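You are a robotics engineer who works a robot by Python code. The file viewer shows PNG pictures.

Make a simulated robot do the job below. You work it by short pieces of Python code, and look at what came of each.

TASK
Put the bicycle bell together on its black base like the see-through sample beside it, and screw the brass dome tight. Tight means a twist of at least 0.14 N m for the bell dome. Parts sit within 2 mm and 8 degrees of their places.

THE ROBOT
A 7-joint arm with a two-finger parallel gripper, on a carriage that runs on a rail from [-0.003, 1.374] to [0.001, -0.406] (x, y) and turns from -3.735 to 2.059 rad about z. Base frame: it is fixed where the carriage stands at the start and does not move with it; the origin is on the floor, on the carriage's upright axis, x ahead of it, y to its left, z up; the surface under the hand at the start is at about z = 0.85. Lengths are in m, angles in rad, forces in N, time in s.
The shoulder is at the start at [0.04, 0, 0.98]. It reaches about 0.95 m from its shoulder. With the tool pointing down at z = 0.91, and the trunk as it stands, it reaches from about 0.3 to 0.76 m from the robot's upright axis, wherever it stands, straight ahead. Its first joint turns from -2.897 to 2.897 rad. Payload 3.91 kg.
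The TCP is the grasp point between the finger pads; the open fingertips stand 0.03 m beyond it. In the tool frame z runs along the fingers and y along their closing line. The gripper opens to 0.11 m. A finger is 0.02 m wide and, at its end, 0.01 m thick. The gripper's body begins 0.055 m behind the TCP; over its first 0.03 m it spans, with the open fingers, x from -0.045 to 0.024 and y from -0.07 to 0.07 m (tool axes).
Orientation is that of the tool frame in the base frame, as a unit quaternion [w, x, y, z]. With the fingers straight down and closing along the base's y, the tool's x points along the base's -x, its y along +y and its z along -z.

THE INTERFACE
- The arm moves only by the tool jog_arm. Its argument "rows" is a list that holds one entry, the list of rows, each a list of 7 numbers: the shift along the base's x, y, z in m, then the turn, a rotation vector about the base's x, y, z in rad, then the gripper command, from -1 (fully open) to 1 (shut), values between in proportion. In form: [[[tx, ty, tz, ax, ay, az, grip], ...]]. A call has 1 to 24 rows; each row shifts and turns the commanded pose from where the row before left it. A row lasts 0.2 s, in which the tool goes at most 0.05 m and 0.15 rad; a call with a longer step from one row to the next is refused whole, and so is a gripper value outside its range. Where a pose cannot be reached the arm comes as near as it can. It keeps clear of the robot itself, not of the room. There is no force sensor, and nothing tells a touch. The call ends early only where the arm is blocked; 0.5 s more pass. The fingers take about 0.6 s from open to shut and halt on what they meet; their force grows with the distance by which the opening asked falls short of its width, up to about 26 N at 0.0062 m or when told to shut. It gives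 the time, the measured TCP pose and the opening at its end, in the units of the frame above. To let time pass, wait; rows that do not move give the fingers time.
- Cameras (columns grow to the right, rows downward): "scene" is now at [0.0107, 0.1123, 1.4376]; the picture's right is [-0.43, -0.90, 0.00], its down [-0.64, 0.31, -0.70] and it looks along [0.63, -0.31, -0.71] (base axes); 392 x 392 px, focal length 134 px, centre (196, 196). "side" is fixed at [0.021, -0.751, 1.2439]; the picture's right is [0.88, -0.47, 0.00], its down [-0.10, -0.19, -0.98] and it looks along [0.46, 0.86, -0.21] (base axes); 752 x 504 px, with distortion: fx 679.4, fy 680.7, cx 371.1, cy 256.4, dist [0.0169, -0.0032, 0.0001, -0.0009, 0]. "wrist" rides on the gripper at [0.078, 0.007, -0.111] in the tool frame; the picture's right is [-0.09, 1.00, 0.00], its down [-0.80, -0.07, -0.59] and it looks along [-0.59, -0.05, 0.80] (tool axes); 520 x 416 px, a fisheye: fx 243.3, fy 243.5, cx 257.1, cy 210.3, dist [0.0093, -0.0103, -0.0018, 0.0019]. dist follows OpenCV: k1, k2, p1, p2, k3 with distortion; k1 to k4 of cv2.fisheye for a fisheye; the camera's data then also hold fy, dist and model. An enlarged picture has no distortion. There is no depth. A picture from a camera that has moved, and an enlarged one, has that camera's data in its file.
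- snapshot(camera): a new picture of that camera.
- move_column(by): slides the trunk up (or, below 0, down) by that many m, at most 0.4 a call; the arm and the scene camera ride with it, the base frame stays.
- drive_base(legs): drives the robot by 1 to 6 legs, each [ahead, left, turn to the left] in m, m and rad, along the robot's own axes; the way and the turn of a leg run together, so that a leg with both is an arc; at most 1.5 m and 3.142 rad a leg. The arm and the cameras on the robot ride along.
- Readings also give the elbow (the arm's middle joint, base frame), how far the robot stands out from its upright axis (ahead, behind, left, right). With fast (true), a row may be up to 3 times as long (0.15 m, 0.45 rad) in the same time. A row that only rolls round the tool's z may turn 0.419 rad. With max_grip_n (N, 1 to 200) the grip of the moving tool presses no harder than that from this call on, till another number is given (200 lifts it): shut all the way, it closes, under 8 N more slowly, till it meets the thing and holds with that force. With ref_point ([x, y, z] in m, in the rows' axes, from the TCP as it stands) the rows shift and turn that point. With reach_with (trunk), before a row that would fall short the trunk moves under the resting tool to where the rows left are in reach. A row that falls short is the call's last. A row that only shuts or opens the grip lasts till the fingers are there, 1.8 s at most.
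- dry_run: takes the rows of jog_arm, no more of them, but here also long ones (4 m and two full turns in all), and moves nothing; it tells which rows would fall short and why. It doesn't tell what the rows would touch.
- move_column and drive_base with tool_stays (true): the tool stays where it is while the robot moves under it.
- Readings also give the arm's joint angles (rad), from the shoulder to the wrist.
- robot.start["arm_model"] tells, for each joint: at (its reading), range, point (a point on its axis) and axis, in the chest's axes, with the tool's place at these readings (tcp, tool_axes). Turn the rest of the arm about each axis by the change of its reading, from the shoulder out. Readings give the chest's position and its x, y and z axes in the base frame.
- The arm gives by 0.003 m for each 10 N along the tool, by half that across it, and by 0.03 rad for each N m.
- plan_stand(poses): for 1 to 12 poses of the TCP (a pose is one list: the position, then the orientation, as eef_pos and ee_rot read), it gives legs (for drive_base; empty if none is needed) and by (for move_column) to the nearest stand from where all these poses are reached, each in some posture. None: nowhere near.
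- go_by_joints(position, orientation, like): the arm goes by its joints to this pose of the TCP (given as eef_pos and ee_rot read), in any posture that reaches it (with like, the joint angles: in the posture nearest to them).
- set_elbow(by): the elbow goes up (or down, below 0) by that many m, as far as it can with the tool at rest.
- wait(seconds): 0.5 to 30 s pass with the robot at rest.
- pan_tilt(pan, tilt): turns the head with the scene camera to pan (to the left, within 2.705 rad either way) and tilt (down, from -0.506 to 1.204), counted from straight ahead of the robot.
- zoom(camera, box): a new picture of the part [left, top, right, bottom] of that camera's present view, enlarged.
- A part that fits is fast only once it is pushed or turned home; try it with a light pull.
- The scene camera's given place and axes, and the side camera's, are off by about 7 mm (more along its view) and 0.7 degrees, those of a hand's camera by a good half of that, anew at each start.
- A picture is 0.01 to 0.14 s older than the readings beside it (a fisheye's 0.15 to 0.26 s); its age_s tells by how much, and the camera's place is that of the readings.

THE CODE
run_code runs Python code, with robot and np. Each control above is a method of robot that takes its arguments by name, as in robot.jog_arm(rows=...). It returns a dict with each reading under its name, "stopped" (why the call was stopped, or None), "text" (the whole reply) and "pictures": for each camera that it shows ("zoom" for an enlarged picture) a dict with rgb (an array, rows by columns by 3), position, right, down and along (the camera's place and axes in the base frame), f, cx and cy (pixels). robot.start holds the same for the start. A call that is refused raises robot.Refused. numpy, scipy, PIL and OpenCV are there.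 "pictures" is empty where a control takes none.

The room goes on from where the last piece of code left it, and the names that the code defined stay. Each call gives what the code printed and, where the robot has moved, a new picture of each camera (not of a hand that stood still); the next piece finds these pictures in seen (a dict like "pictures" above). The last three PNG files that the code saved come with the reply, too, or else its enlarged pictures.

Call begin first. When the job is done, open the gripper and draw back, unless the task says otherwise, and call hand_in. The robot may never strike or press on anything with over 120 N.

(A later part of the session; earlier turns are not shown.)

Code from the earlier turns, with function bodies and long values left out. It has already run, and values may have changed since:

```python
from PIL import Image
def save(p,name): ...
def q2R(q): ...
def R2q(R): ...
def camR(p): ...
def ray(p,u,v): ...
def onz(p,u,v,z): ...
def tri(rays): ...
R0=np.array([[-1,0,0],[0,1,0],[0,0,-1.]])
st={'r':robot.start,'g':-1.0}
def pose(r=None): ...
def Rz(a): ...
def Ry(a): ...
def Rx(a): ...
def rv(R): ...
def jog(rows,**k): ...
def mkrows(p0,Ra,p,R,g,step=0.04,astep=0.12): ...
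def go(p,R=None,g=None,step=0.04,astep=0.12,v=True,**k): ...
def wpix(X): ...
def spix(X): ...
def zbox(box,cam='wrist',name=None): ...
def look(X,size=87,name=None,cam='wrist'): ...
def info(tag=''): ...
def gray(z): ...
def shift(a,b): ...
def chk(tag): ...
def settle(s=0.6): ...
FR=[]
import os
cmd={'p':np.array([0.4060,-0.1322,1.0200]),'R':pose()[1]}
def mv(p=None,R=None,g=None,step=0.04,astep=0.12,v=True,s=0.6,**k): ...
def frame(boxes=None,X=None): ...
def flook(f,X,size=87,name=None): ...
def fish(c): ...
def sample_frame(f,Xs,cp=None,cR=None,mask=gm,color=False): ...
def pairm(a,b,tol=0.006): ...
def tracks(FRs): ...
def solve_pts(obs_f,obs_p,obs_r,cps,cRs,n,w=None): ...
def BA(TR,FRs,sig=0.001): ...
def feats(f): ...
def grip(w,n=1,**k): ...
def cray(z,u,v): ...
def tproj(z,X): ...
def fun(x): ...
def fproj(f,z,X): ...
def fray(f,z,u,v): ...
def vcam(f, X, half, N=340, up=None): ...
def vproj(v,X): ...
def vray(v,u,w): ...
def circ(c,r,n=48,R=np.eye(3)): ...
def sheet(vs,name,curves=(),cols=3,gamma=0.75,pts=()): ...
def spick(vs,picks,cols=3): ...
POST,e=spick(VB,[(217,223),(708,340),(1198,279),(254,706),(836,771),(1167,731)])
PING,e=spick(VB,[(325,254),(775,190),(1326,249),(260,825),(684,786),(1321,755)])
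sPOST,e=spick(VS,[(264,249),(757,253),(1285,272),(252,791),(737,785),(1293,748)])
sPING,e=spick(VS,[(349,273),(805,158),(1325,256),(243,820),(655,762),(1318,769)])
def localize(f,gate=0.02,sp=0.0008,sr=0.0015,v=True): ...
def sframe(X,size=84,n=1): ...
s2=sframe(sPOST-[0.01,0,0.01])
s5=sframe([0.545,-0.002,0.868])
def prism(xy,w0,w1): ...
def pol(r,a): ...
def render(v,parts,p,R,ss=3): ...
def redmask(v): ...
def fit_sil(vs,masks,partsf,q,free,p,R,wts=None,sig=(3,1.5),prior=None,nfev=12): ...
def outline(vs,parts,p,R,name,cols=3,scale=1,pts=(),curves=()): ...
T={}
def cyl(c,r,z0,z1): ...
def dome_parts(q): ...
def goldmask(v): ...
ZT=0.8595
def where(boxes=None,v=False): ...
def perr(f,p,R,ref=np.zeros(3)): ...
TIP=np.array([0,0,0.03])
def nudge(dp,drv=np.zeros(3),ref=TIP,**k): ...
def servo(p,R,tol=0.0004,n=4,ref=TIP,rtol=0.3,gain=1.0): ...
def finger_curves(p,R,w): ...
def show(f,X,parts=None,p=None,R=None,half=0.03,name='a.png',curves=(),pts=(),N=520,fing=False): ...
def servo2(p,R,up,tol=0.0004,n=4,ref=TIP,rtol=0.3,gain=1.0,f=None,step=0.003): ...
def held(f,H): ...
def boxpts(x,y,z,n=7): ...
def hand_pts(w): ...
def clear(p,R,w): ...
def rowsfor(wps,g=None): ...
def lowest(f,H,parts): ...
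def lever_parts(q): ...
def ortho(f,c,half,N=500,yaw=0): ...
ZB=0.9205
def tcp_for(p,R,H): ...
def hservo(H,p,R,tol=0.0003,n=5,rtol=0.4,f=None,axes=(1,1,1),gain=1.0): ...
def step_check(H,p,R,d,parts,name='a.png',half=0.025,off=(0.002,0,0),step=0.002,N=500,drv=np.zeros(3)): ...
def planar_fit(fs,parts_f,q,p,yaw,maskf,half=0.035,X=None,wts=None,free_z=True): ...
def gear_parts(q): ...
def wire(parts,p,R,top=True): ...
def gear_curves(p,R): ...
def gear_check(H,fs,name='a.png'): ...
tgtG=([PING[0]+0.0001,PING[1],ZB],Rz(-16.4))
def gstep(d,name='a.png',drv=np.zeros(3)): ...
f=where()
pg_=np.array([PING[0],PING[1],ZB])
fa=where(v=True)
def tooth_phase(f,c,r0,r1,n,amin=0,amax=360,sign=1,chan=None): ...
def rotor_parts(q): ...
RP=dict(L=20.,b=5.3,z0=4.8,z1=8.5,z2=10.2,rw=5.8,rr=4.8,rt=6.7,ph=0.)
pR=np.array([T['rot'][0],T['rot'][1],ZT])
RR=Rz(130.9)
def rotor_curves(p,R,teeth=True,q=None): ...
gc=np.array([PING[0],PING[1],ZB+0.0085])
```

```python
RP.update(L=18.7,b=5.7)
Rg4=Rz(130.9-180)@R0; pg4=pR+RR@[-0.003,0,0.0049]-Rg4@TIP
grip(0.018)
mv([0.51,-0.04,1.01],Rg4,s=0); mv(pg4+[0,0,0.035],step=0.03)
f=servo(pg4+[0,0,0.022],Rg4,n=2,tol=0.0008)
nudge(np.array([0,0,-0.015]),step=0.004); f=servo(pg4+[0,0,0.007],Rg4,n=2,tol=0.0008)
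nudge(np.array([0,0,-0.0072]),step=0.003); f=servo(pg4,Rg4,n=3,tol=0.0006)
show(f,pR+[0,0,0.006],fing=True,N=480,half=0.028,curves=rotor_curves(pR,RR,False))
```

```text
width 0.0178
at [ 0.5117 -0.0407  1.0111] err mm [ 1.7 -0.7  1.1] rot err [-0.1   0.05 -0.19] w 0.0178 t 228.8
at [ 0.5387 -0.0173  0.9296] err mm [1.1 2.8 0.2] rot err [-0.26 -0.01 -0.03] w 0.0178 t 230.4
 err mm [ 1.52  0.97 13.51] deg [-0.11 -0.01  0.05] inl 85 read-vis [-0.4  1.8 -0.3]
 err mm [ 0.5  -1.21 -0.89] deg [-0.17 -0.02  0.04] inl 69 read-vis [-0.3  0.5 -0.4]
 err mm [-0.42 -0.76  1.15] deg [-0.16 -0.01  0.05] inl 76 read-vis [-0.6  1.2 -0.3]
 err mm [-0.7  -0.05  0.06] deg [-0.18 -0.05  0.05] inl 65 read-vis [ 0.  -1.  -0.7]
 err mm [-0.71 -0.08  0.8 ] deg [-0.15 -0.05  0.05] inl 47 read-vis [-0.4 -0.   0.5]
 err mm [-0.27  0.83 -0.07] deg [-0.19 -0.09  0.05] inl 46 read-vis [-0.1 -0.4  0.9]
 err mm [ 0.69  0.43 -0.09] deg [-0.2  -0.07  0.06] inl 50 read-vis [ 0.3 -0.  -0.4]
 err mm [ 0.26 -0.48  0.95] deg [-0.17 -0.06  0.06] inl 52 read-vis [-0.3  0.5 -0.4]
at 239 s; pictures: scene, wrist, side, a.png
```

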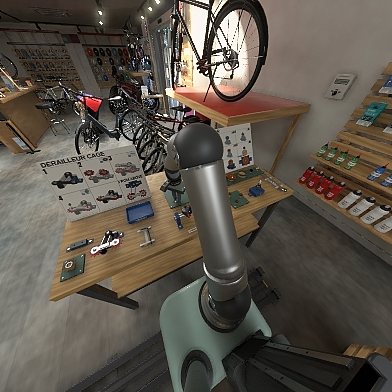

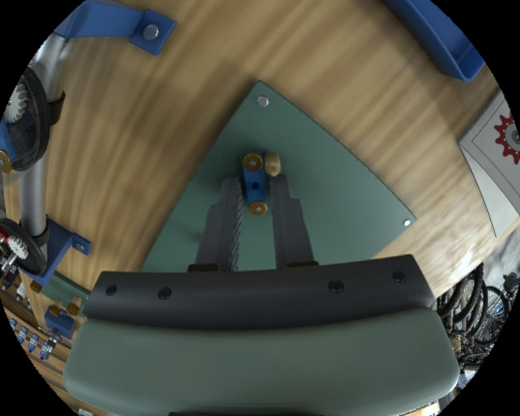

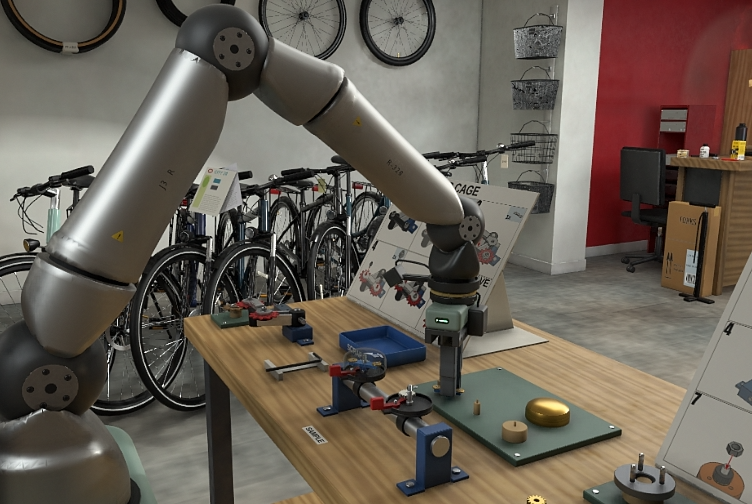

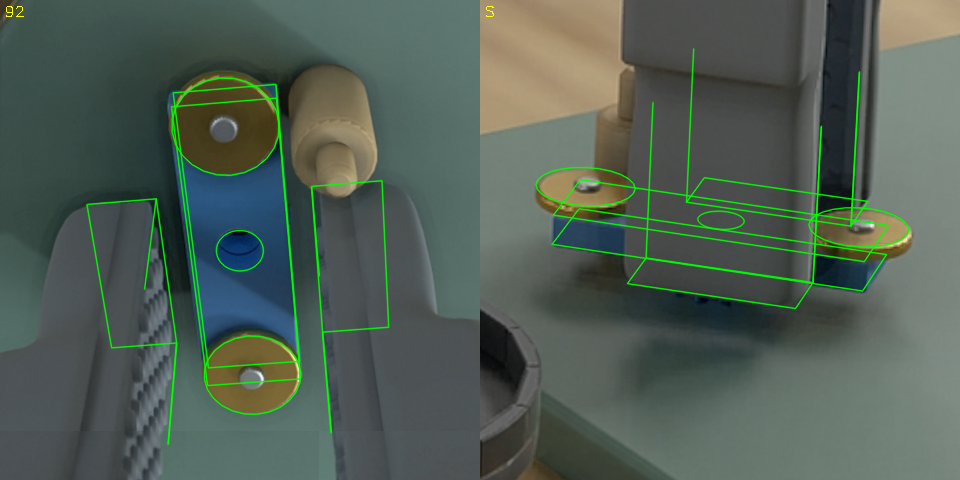

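```python
for i in range(4):
    e,er=perr(f,pg4,Rg4,TIP); print(np.round(e*1000,2))
    if abs(e[2]+0.0001)<0.0004 and abs(e@RR[:,1])<0.0008: break
    nudge(-e*np.array([0.6,0.6,0.9])); f=where()
grip(0.0,max_grip_n=6); grip(0.0,max_grip_n=14)
HR=(f['T'][1].T@(pR-f['T'][0]),f['T'][1].T@RR); HR[0][1]=0; print(HR[0])
nudge(np.array([-0.0006,-0.0008,0.003]),step=0.002,s=0); nudge(np.array([-0.002,-0.003,0.022]),step=0.005,s=0)
mv(cmd['p']+[0,0,0.07],s=0)
mv([0.46,-0.11,1.02],Rz(0)@R0,s=0)
RF=[]
for yaw,tl in ((60,-25),(35,0)):
    mv([0.40,-0.14,1.025],Rz(yaw)@Ry(-tl)@R0); f=where(v=True); p_,R_=held(f,HR); flook(f,p_,87); f['side']=sframe(p_,84); RF.append(f)
def rotor_check(H,fs,name='a.png'):
    ims=[]
    for k,f in enumerate(fs):
        p_,R_=held(f,H); c=p_+R_@[0,0,0.005]
        vs=[vcam(f['side'],c,0.016,500)] if k==0 else [vcam(f['side'],c,0.018,500),vcam(f,c,0.026,500)]
        sheet(vs,'tmp.png',cols=len(vs),curves=rotor_curves(p_,R_),gamma=0.6); ims.append(np.array(Image.open('tmp.png')))
    os.remove('tmp.png'); Image.fromarray(np.hstack(ims)).save(name)
rotor_check(HR,RF); print(st['r']['width'])
```

```text
[ 0.26 -0.48  0.95]
[-0.58  0.   -0.04]
width 0.0114
width 0.0112
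[0.0026 0.     0.0349]
at [ 0.5342 -0.023   0.9876] err mm [ 1.1  1.5 -0.5] rot err [-0.15 -0.06 -0.03] w 0.0112 t 246.2
at [ 0.4603 -0.1105  1.0187] err mm [ 0.3 -0.5 -1.3] rot err [ 0.   -0.46  0.  ] w 0.0112 t 248.2
at [ 0.4019 -0.1403  1.0261] err mm [ 1.9 -0.3  1.1] rot err [-0.18 -0.46 -0.3 ] w 0.0112 t 251.2
loc: n 120 inl 98 med mrad 0.2 corr mm [-0.9  0.9  0.2] deg [-0.04 -0.02 -0.05]
at [ 0.4013 -0.1406  1.0259] err mm [ 1.3 -0.6  0.9] rot err [ 0.07 -0.22 -0.2 ] w 0.0112 t 253.4
loc: n 163 inl 126 med mrad 0.48 corr mm [-0.  -0.  -1.3] deg [-0.09 -0.04  0.02]
0.0112
at 253 s; pictures: scene, wrist, side, a.png
```

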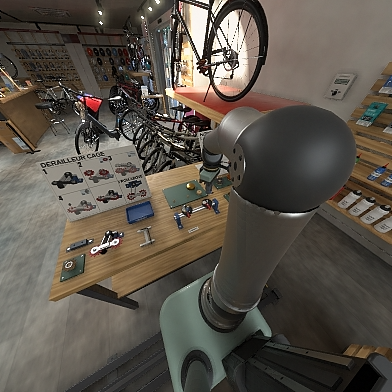

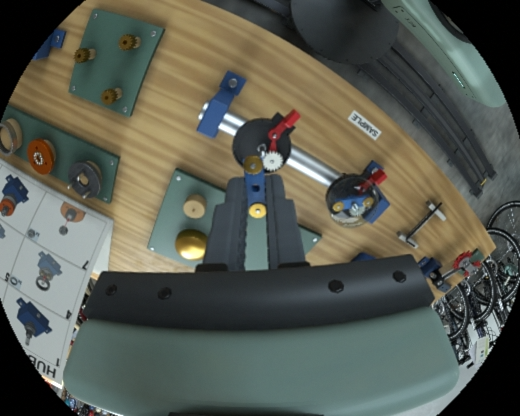

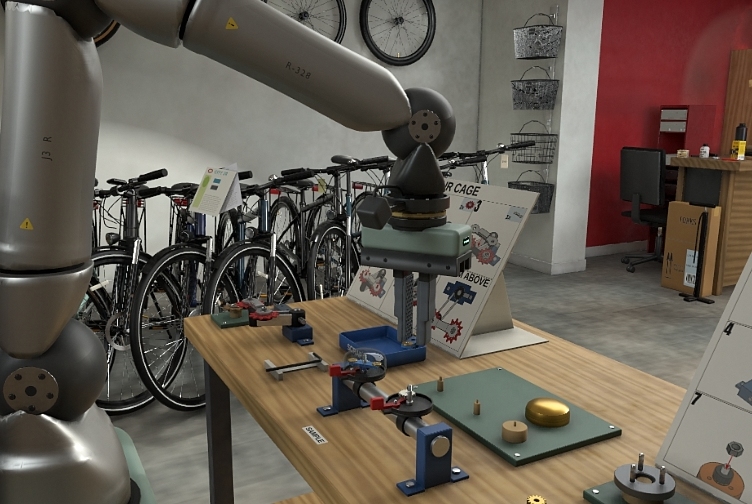

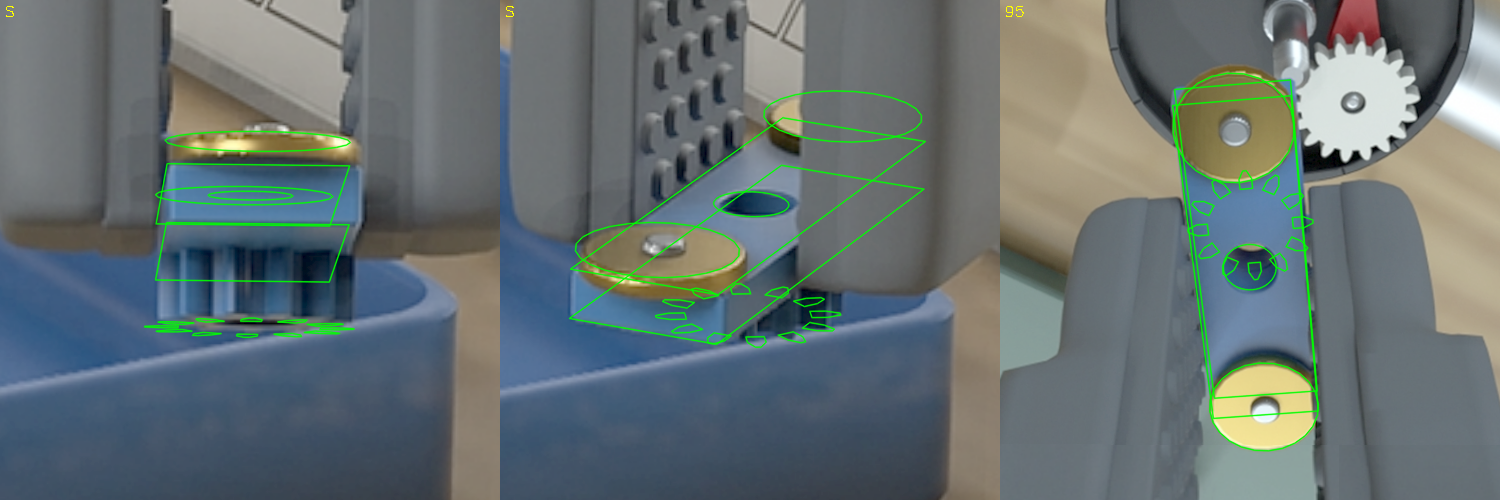

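```python
mv([0.38,-0.17,1.05],Rz(60)@Ry(62)@R0,astep=0.1); f=where(v=True); p_,R_=held(f,HR); f['side']=sframe(p_,84); fU=f
v=vcam(f['side'],p_,0.012,600)
# rectify the bottom face in the rotor's own frame
N=600; s=(np.arange(N)-(N-1)/2)*0.02/N
Xs=p_+s[None,:,None]*R_[:,0]-s[:,None,None]*R_[:,1]; im,ok=sample_frame(f['side'],Xs,mask=None,color=True)
Image.fromarray(np.hstack([(255*(v['im']/255.)**0.6).astype(np.uint8),(255*(np.clip(im,0,255)/255.)**0.6).astype(np.uint8)])).save('a.png')
```

```text
at [ 0.3804 -0.1691  1.0498] err mm [ 0.4  0.9 -0.2] rot err [0.02 0.03 0.16] w 0.0112 t 256.7
loc: n 43 inl 36 med mrad 0.7 corr mm [-0.2 -0.  -0.6] deg [-0.02  0.01 -0.04]
at 257 s; pictures: scene, wrist, side, a.png
```

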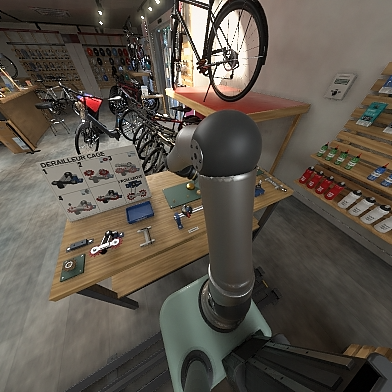

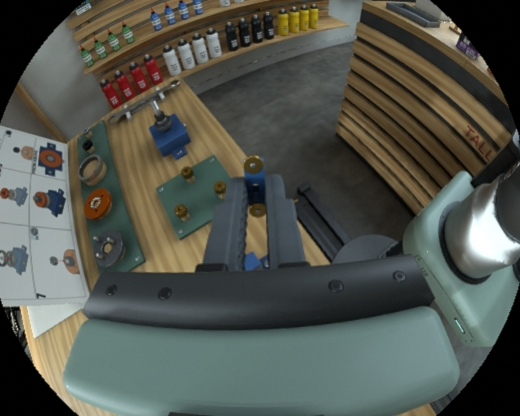

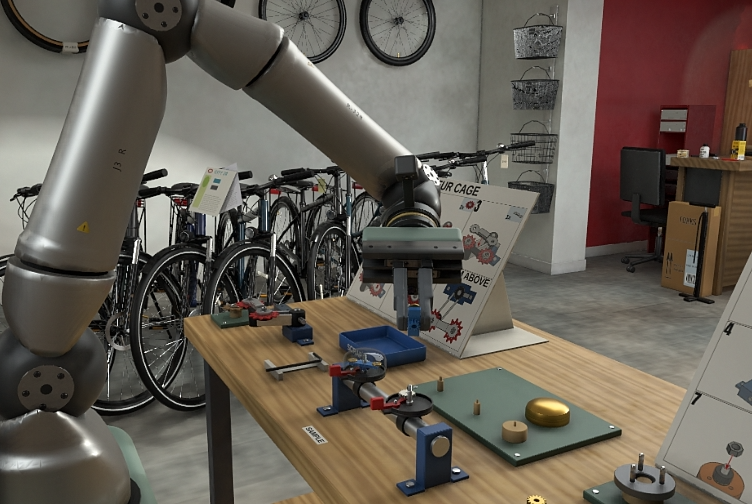

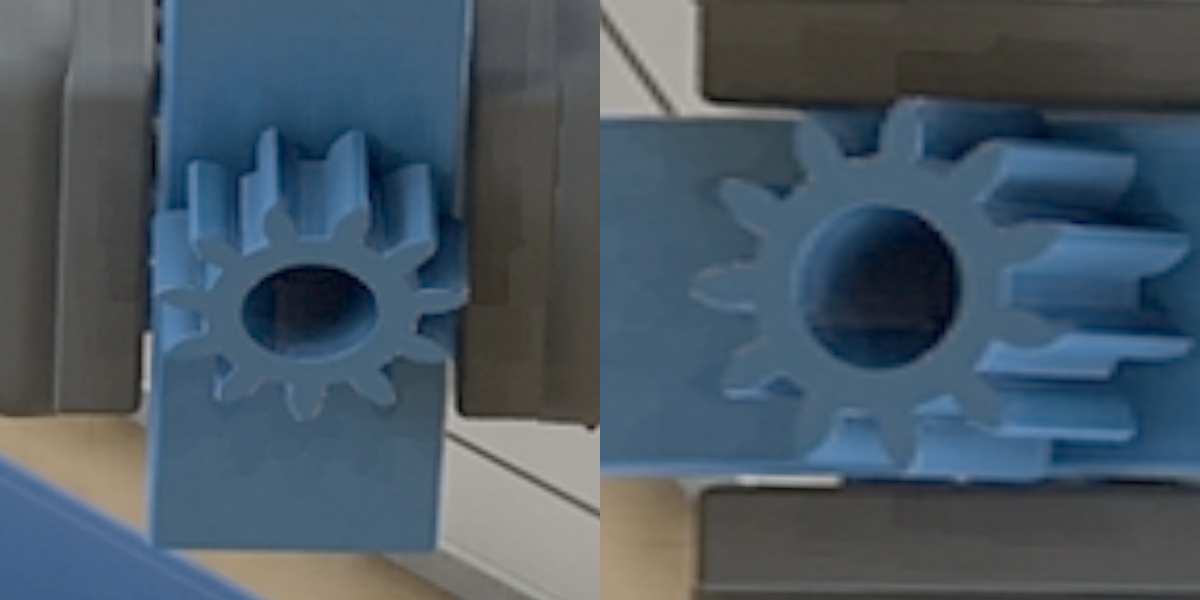

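```python
def rotor_parts(q):
    P=[prism([(-q['L'],-q['b']),(q['L'],-q['b']),(q['L'],q['b']),(-q['L'],q['b'])],q['z0'],q['z1'])]
    for s in (-1,1): P.append(prism([np.array(pol(q['rw'],a))+[s*16.5,0] for a in range(0,360,15)],q['z1'],q['z2']))
    P.append(prism([pol(q['rr'],a) for a in range(0,360,15)],0,q['z0']))
    for k in range(11):
        a=180+360/11*k; s=10/11; P.append(prism([pol(q['rr']-.2,a-10*s),pol(q['rt']-.95,a-8*s),pol(q['rt'],a-2*s),pol(q['rt'],a+2*s),pol(q['rt']-.95,a+8*s),pol(q['rr']-.2,a+10*s)],0,q['z0']))
    return [p/1000 for p in P]
RP.update(rr=4.3,rt=6.15)
ZR=0.9254
ps=np.array([sPOST[0],sPOST[1],ZR])
sheet([vcam(x,ps+[0,0,0.002],0.011,420) for x in (s2,FR[11],FR[8])],'b.png',curves=wire(rotor_parts(RP)[4:],ps,Rz(129.7-180),False),gamma=0.55)
tgtR=([POST[0],POST[1],ZR],Rz(128.3-180))
pt,Rt=tcp_for(*tgtR,HR)
mv([0.40,-0.14,1.03],Rz(60)@R0,astep=0.1,s=0); mv(pt+[0,0,0.04],Rt); print(st['r']['joint angles'])
f=hservo(HR,np.array(tgtR[0])+[0,0,0.028],tgtR[1],tol=0.001,n=2,rtol=0.3)
p_,R_=held(f,HR); show(f,p_+[0,0,0.0],N=560,half=0.028,pts=[POST],curves=rotor_curves(p_,R_,False))
```

```text
at [ 0.4025 -0.1403  1.031 ] err mm [ 2.5 -0.3  1. ] rot err [ 0.37 -0.18 -0.1 ] w 0.0112 t 259.4
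at [ 0.4001 -0.1329  1.0001] err mm [ 1.5 -0.3 -0.2] rot err [ 0.09 -0.03  0.1 ] w 0.0112 t 262.6
[0.332, 0.049, -0.026, 2.063, 0.007, 1.033, -2.604]
 err mm [ 0.74 -0.43 12.45] deg [0.09 0.09 0.21] inl 138 vis-cmd [ 0.8 -0.5  0.5]
 err mm [0.32 0.85 0.12] deg [0.12 0.1  0.2 ] inl 141 vis-cmd [1.1 0.3 0.6]
at 264 s; pictures: scene, wrist, side, b.png, a.png
```

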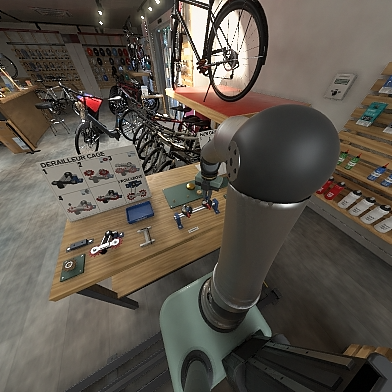

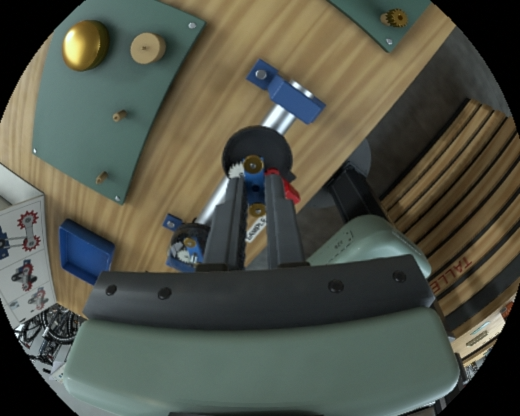

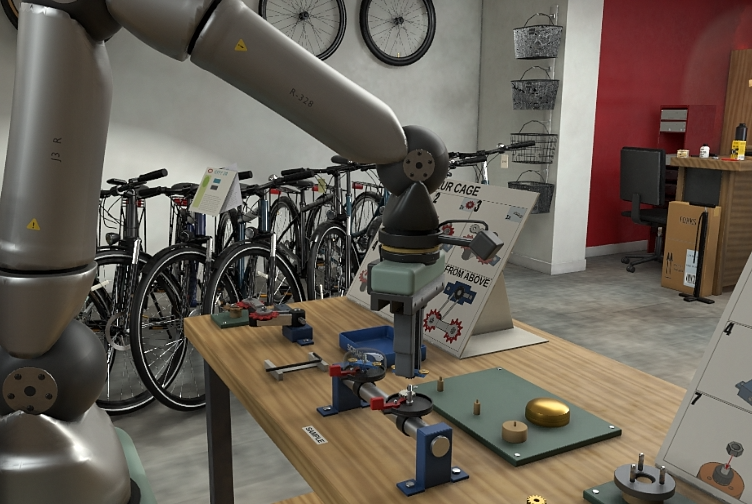

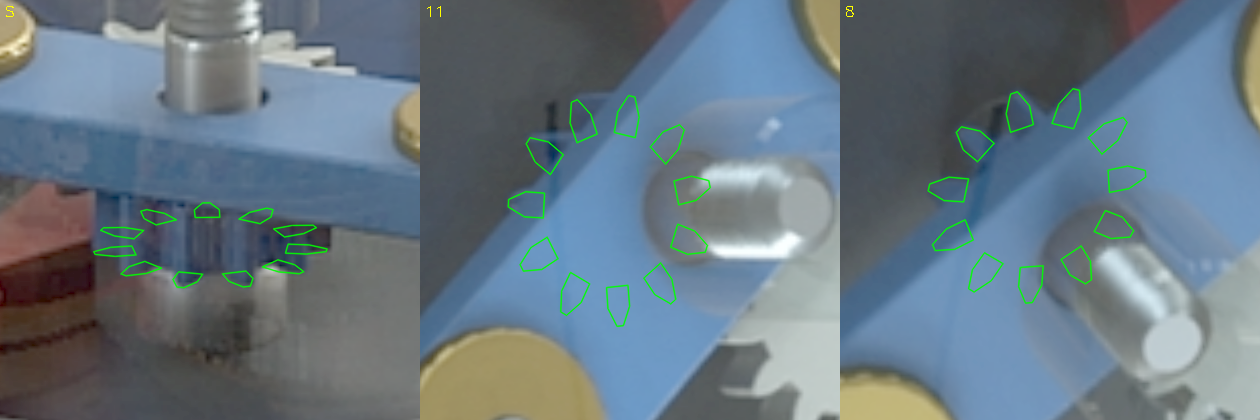

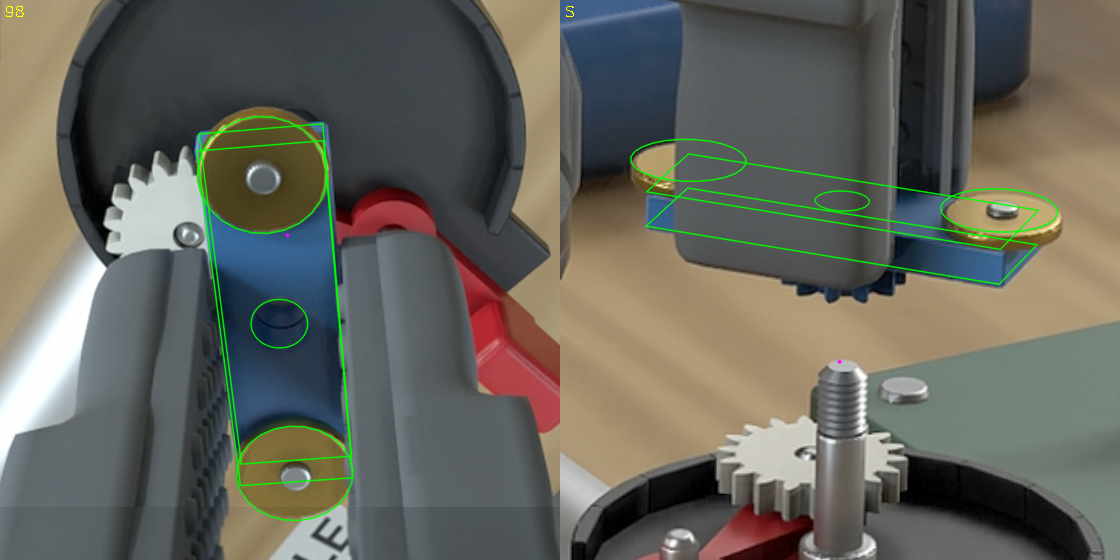

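```python
def track_down(H,tgt,zs,gain=0.5,f=None,hist=None,lim=0.8):
    # lower through the heights zs (mm above the target), steering on the mean hand offset
    pt,Rt=tcp_for(*tgt,H); hist=[] if hist is None else hist
    if f is not None: hist.append(f['T'][0]+f['T'][1]@H[0]-(cmd['p']+cmd['R']@H[0]))
    for z in zs:
        off=np.mean(hist[-4:],0); want=np.array(tgt[0])+[0,0,z/1000]-off
        d=want-(cmd['p']+cmd['R']@H[0]); f=step_check(H,*tgt,d*1000,None,name=None)
        hist.append(f['T'][0]+f['T'][1]@H[0]-(cmd['p']+cmd['R']@H[0]))
    return f,hist
nudge(np.zeros(3),np.radians([0,0,-0.2]))
f,hR=track_down(HR,tgtR,[24,21.5,20.5],f=f)
p_,R_=held(f,HR); show(f,p_+[0,0,0.0],N=480,half=0.024,pts=[POST],curves=rotor_curves(p_,R_,False))
```

```text
err mm [ 0.46 -0.4  23.47] deg [ 0.15  0.11 -0.31] inl 135 vis-cmd [ 1.6 -0.1  0. ] w 0.0112
 err mm [ 0.49 -0.36 21.99] deg [ 0.11  0.1  -0.3 ] inl 136 vis-cmd [ 1.8 -0.2  0.8] w 0.0112
 err mm [ 0.01 -1.22 20.92] deg [ 0.11  0.09 -0.3 ] inl 126 vis-cmd [ 1.5 -1.2  0.9] w 0.0112
at 269 s; pictures: scene, wrist, side, a.png
```

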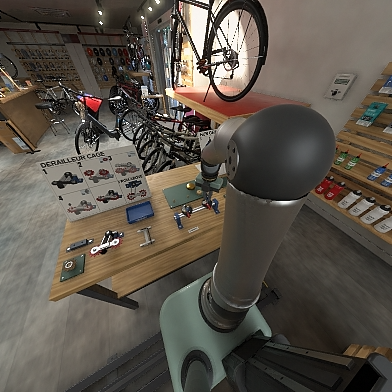

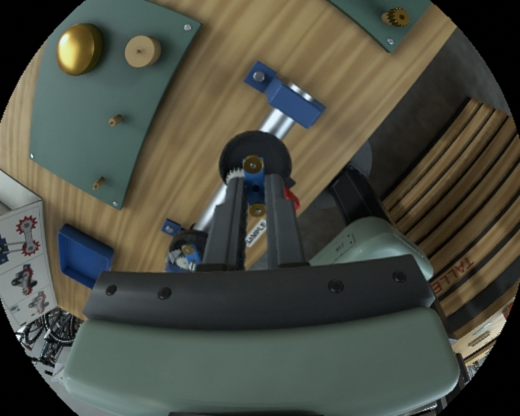

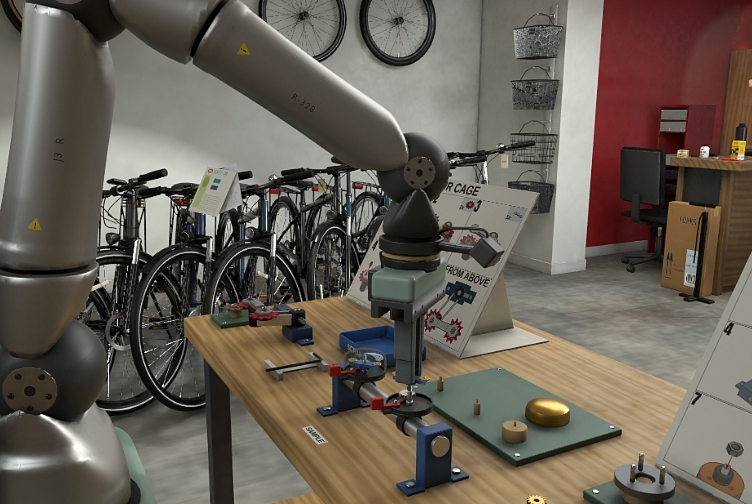

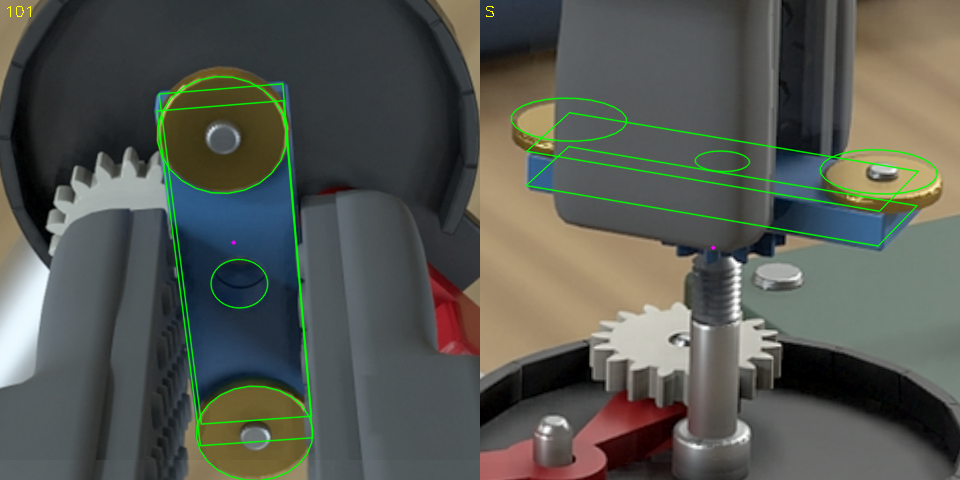

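```python
f,hR=track_down(HR,tgtR,[20.0,18.6,17.0],hist=hR)
p_,R_=held(f,HR); show(f,p_+[0,0,0.0],N=480,half=0.024,curves=rotor_curves(p_,R_,False))
```

```text
err mm [-0.42  0.08 20.92] deg [ 0.12  0.1  -0.3 ] inl 123 vis-cmd [ 1.1 -0.2  1.5] w 0.0112
 err mm [ 0.13 -0.16 18.2 ] deg [ 0.12  0.09 -0.3 ] inl 126 vis-cmd [ 1.6 -0.6  0.4] w 0.0112
 err mm [-0.34  0.05 16.53] deg [ 0.11  0.08 -0.3 ] inl 129 vis-cmd [ 1.2 -0.5  0.4] w 0.0112
at 272 s; pictures: scene, wrist, side, a.png
```

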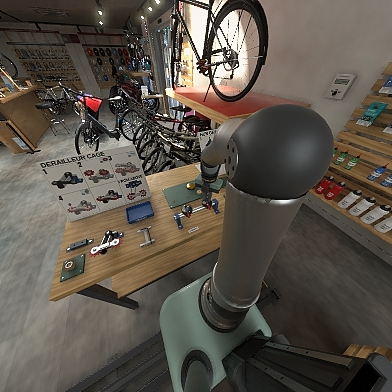

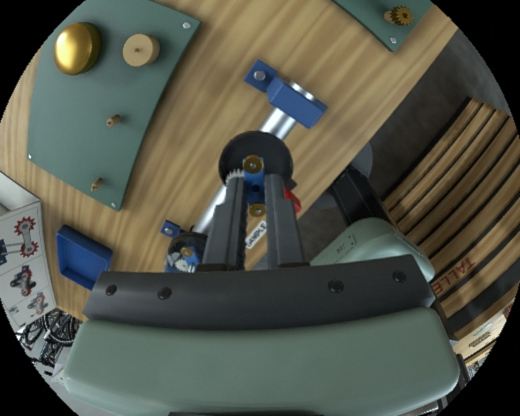

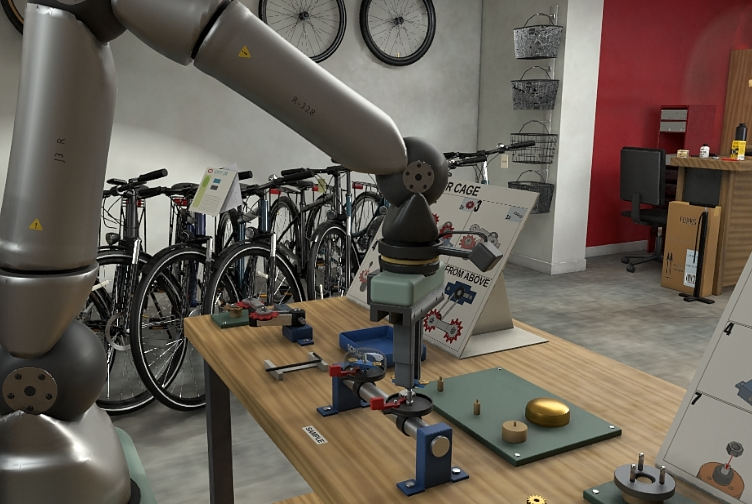

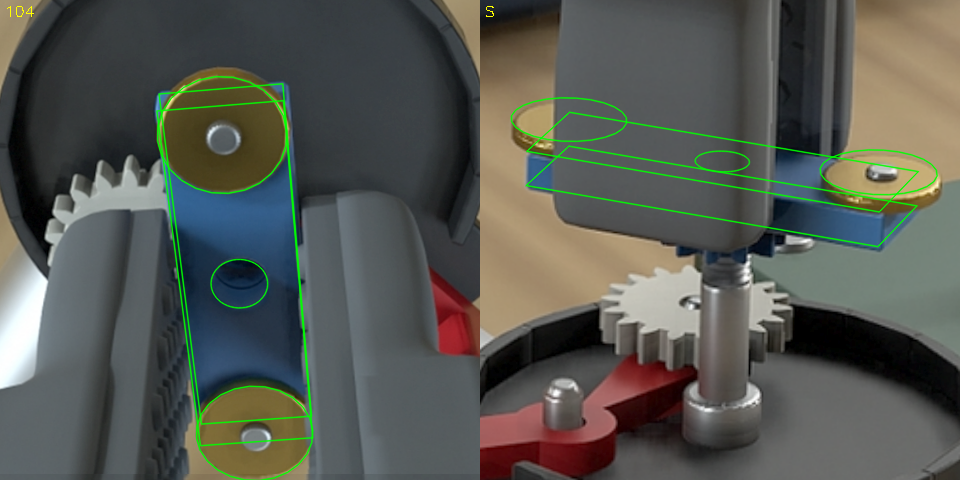

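```python
f,hR=track_down(HR,tgtR,[13.5,10,7,4.8],hist=hR)
p_,R_=held(f,HR); show(f,p_+[0,0,0.0],N=480,half=0.024,curves=rotor_curves(p_,R_,False))
```

```text
err mm [-0.    0.19 14.23] deg [-0.02  0.13 -0.3 ] inl 131 vis-cmd [ 1.4 -0.3  1.5] w 0.0112
 err mm [-0.04 -0.04  8.84] deg [ 0.1   0.1  -0.31] inl 120 vis-cmd [ 1.3 -0.4 -0.2] w 0.0112
 err mm [-0.23 -0.13  7.09] deg [ 0.03 -0.06 -0.3 ] inl 119 vis-cmd [ 1.  -0.6  0.6] w 0.0112
 err mm [ 0.18 -0.33  5.6 ] deg [ 0.18  0.2  -0.31] inl 120 vis-cmd [ 1.5 -0.9  1.4] w 0.0112
at 277 s; pictures: scene, wrist, side, a.png
```

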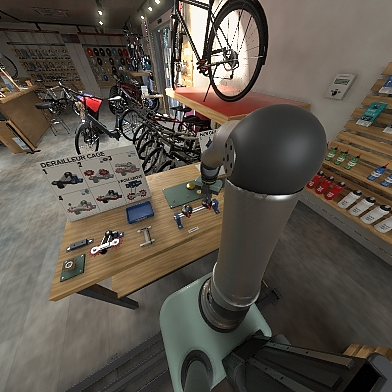

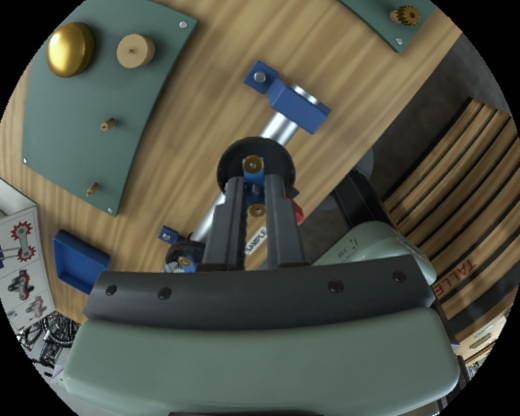

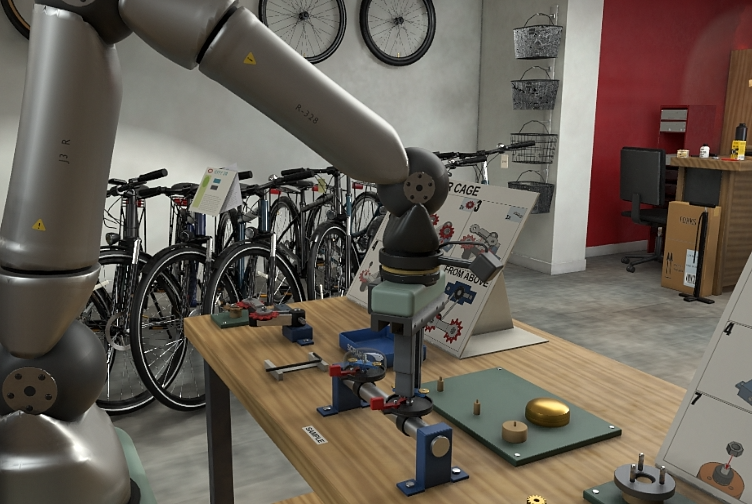

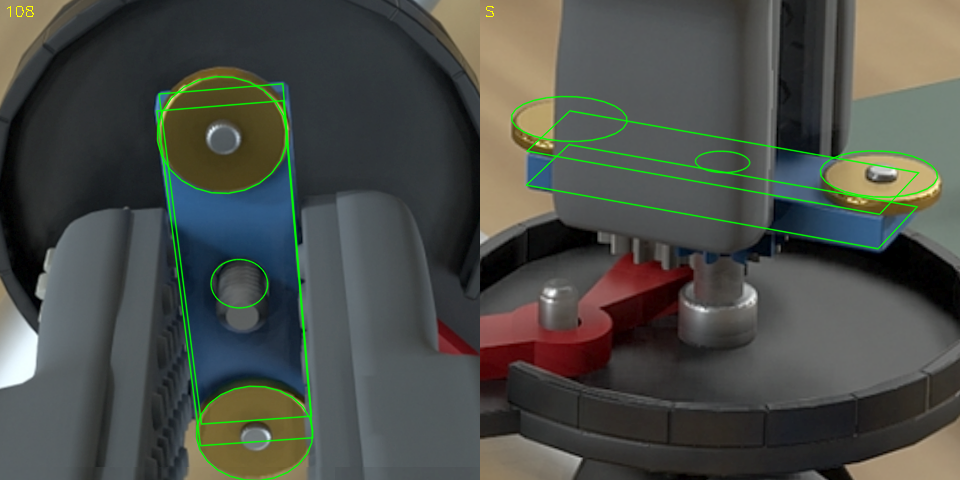

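```python
f,hR=track_down(HR,tgtR,[3.4,2.0],hist=hR)
p_,R_=held(f,HR); show(f,p_+[0,0,0.0],N=480,half=0.024,curves=rotor_curves(p_,R_,False))
```

```text
err mm [ 0.09 -0.28  4.6 ] deg [ 0.13  0.08 -0.32] inl 119 vis-cmd [ 1.4 -0.9  2. ] w 0.0112
 err mm [-0.01  0.01  2.72] deg [-0.02  0.13 -0.32] inl 113 vis-cmd [ 1.3 -0.6  1.7] w 0.0112
at 280 s; pictures: scene, wrist, side, a.png
```

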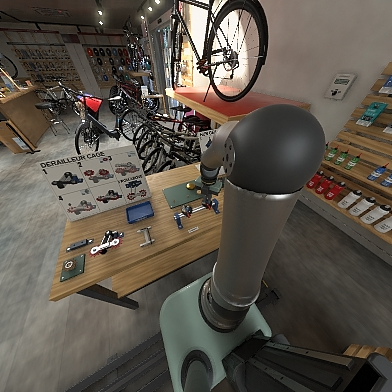

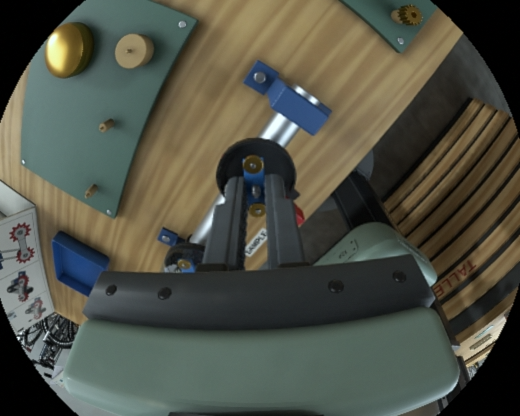

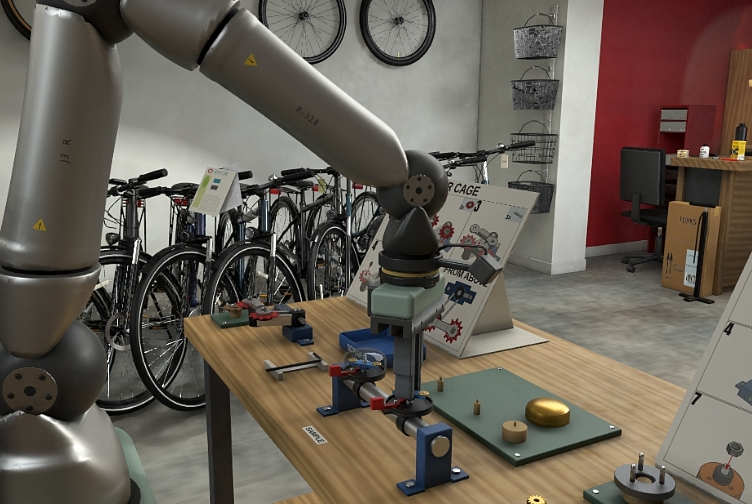

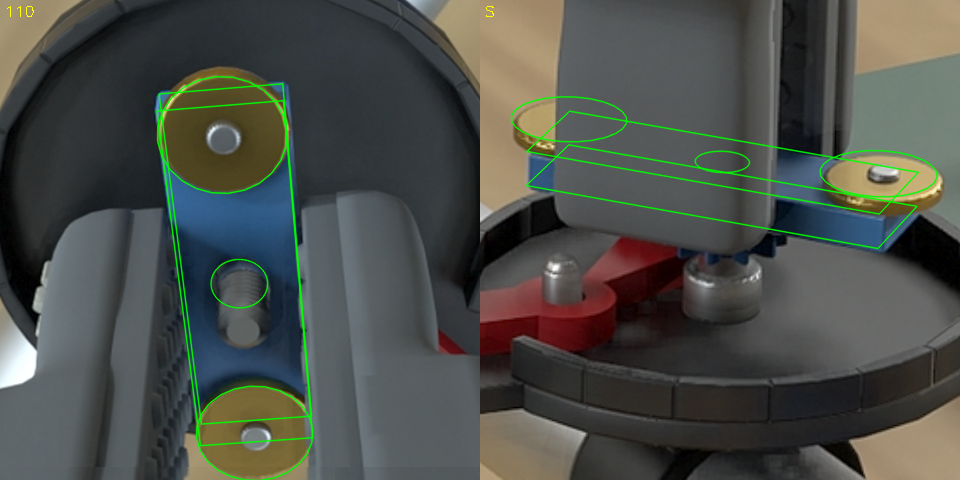

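```python
f,hR=track_down(HR,tgtR,[1.0,0.0],hist=hR)
p_,R_=held(f,HR); show(f,p_+[0,0,0.0],N=480,half=0.024,curves=rotor_curves(p_,R_,False))
```

```text
err mm [ 0.04 -0.07  0.82] deg [-0.01  0.19 -0.31] inl 110 vis-cmd [ 1.4 -0.7  1.3] w 0.0112
 err mm [ 0.13 -0.14  0.17] deg [-0.    0.19 -0.3 ] inl 112 vis-cmd [ 1.6 -0.9  1.8] w 0.0112
at 282 s; pictures: scene, wrist, side, a.png
```

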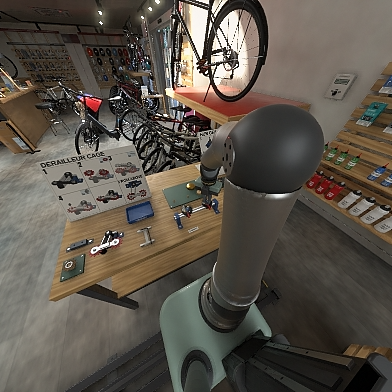

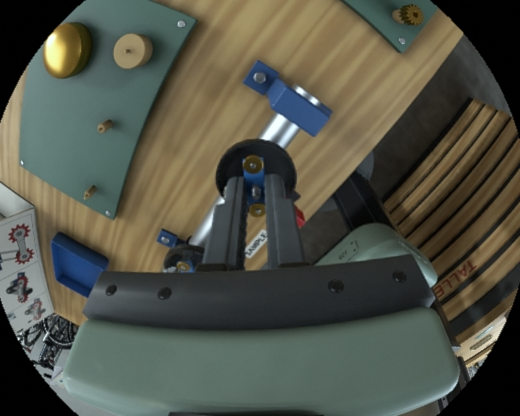

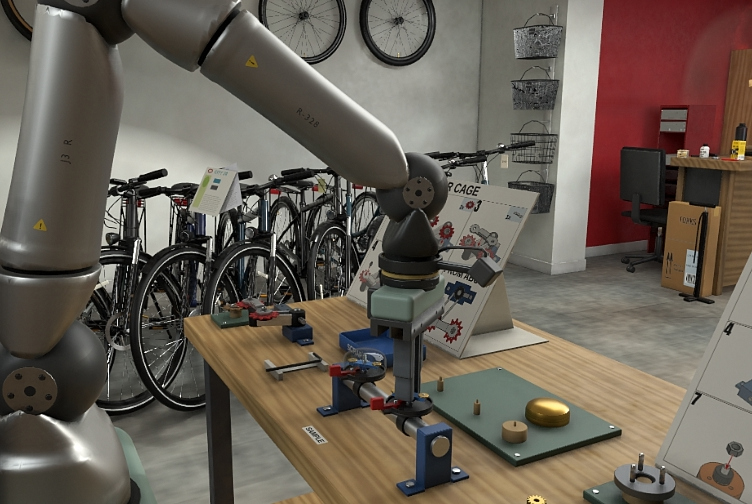

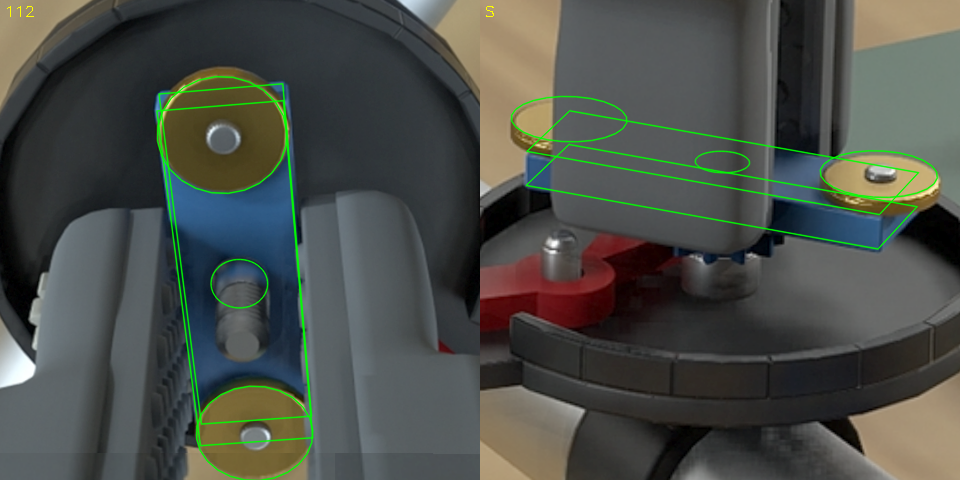

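```python
grip(0.015); grip(0.019)
nudge(np.array([0,0,0.025]),step=0.005,s=0); grip(0.11)
mv([0.40,-0.135,1.02],Rz(60)@R0,s=0)
mv([0.40,-0.142,1.0],Ry(36)@R0); fa=where(v=True); flook(fa,POST-[0,0,0.01],110); flook(fa,POST-[0,0,0.01],60)
sa=sframe(POST-[0.008,0,0.01]); sb=sframe(sPOST-[0.008,0,0.01])
sheet([ortho(fa,[POST[0]-0.008,POST[1],0.932],0.04,560,90),ortho(FR[1],[sPOST[0]-0.008,sPOST[1],0.932],0.04,560,90),vcam(sa,POST-[0.008,0,0.012],0.04,560),vcam(sb,sPOST-[0.008,0,0.012],0.04,560)],'a.png',cols=2)
sheet([vcam(FR[i],sPOST-[0.003,0.002,0.018],0.016,330) for i in (1,7,8,9,10,11,12)]+[vcam(sb,sPOST-[0.003,0.002,0.018],0.016,330)],'b.png',cols=4,gamma=0.6)
```

```text
width 0.0153
width 0.0191
width 0.1095
at [ 0.4005 -0.1355  1.0214] err mm [ 0.5 -0.5  1.4] rot err [ 0.06 -0.1  -0.16] w 0.1095 t 289.5
at [ 0.4023 -0.1425  1.0015] err mm [ 2.3 -0.5  1.5] rot err [-0.25 -0.11 -0.04] w 0.1095 t 292.7
loc: n 154 inl 138 med mrad 0.36 corr mm [ 0.9 -0.2 -0.7] deg [-0.09 -0.06  0.01]
at 293 s; pictures: scene, wrist, side, a.png, b.png
```

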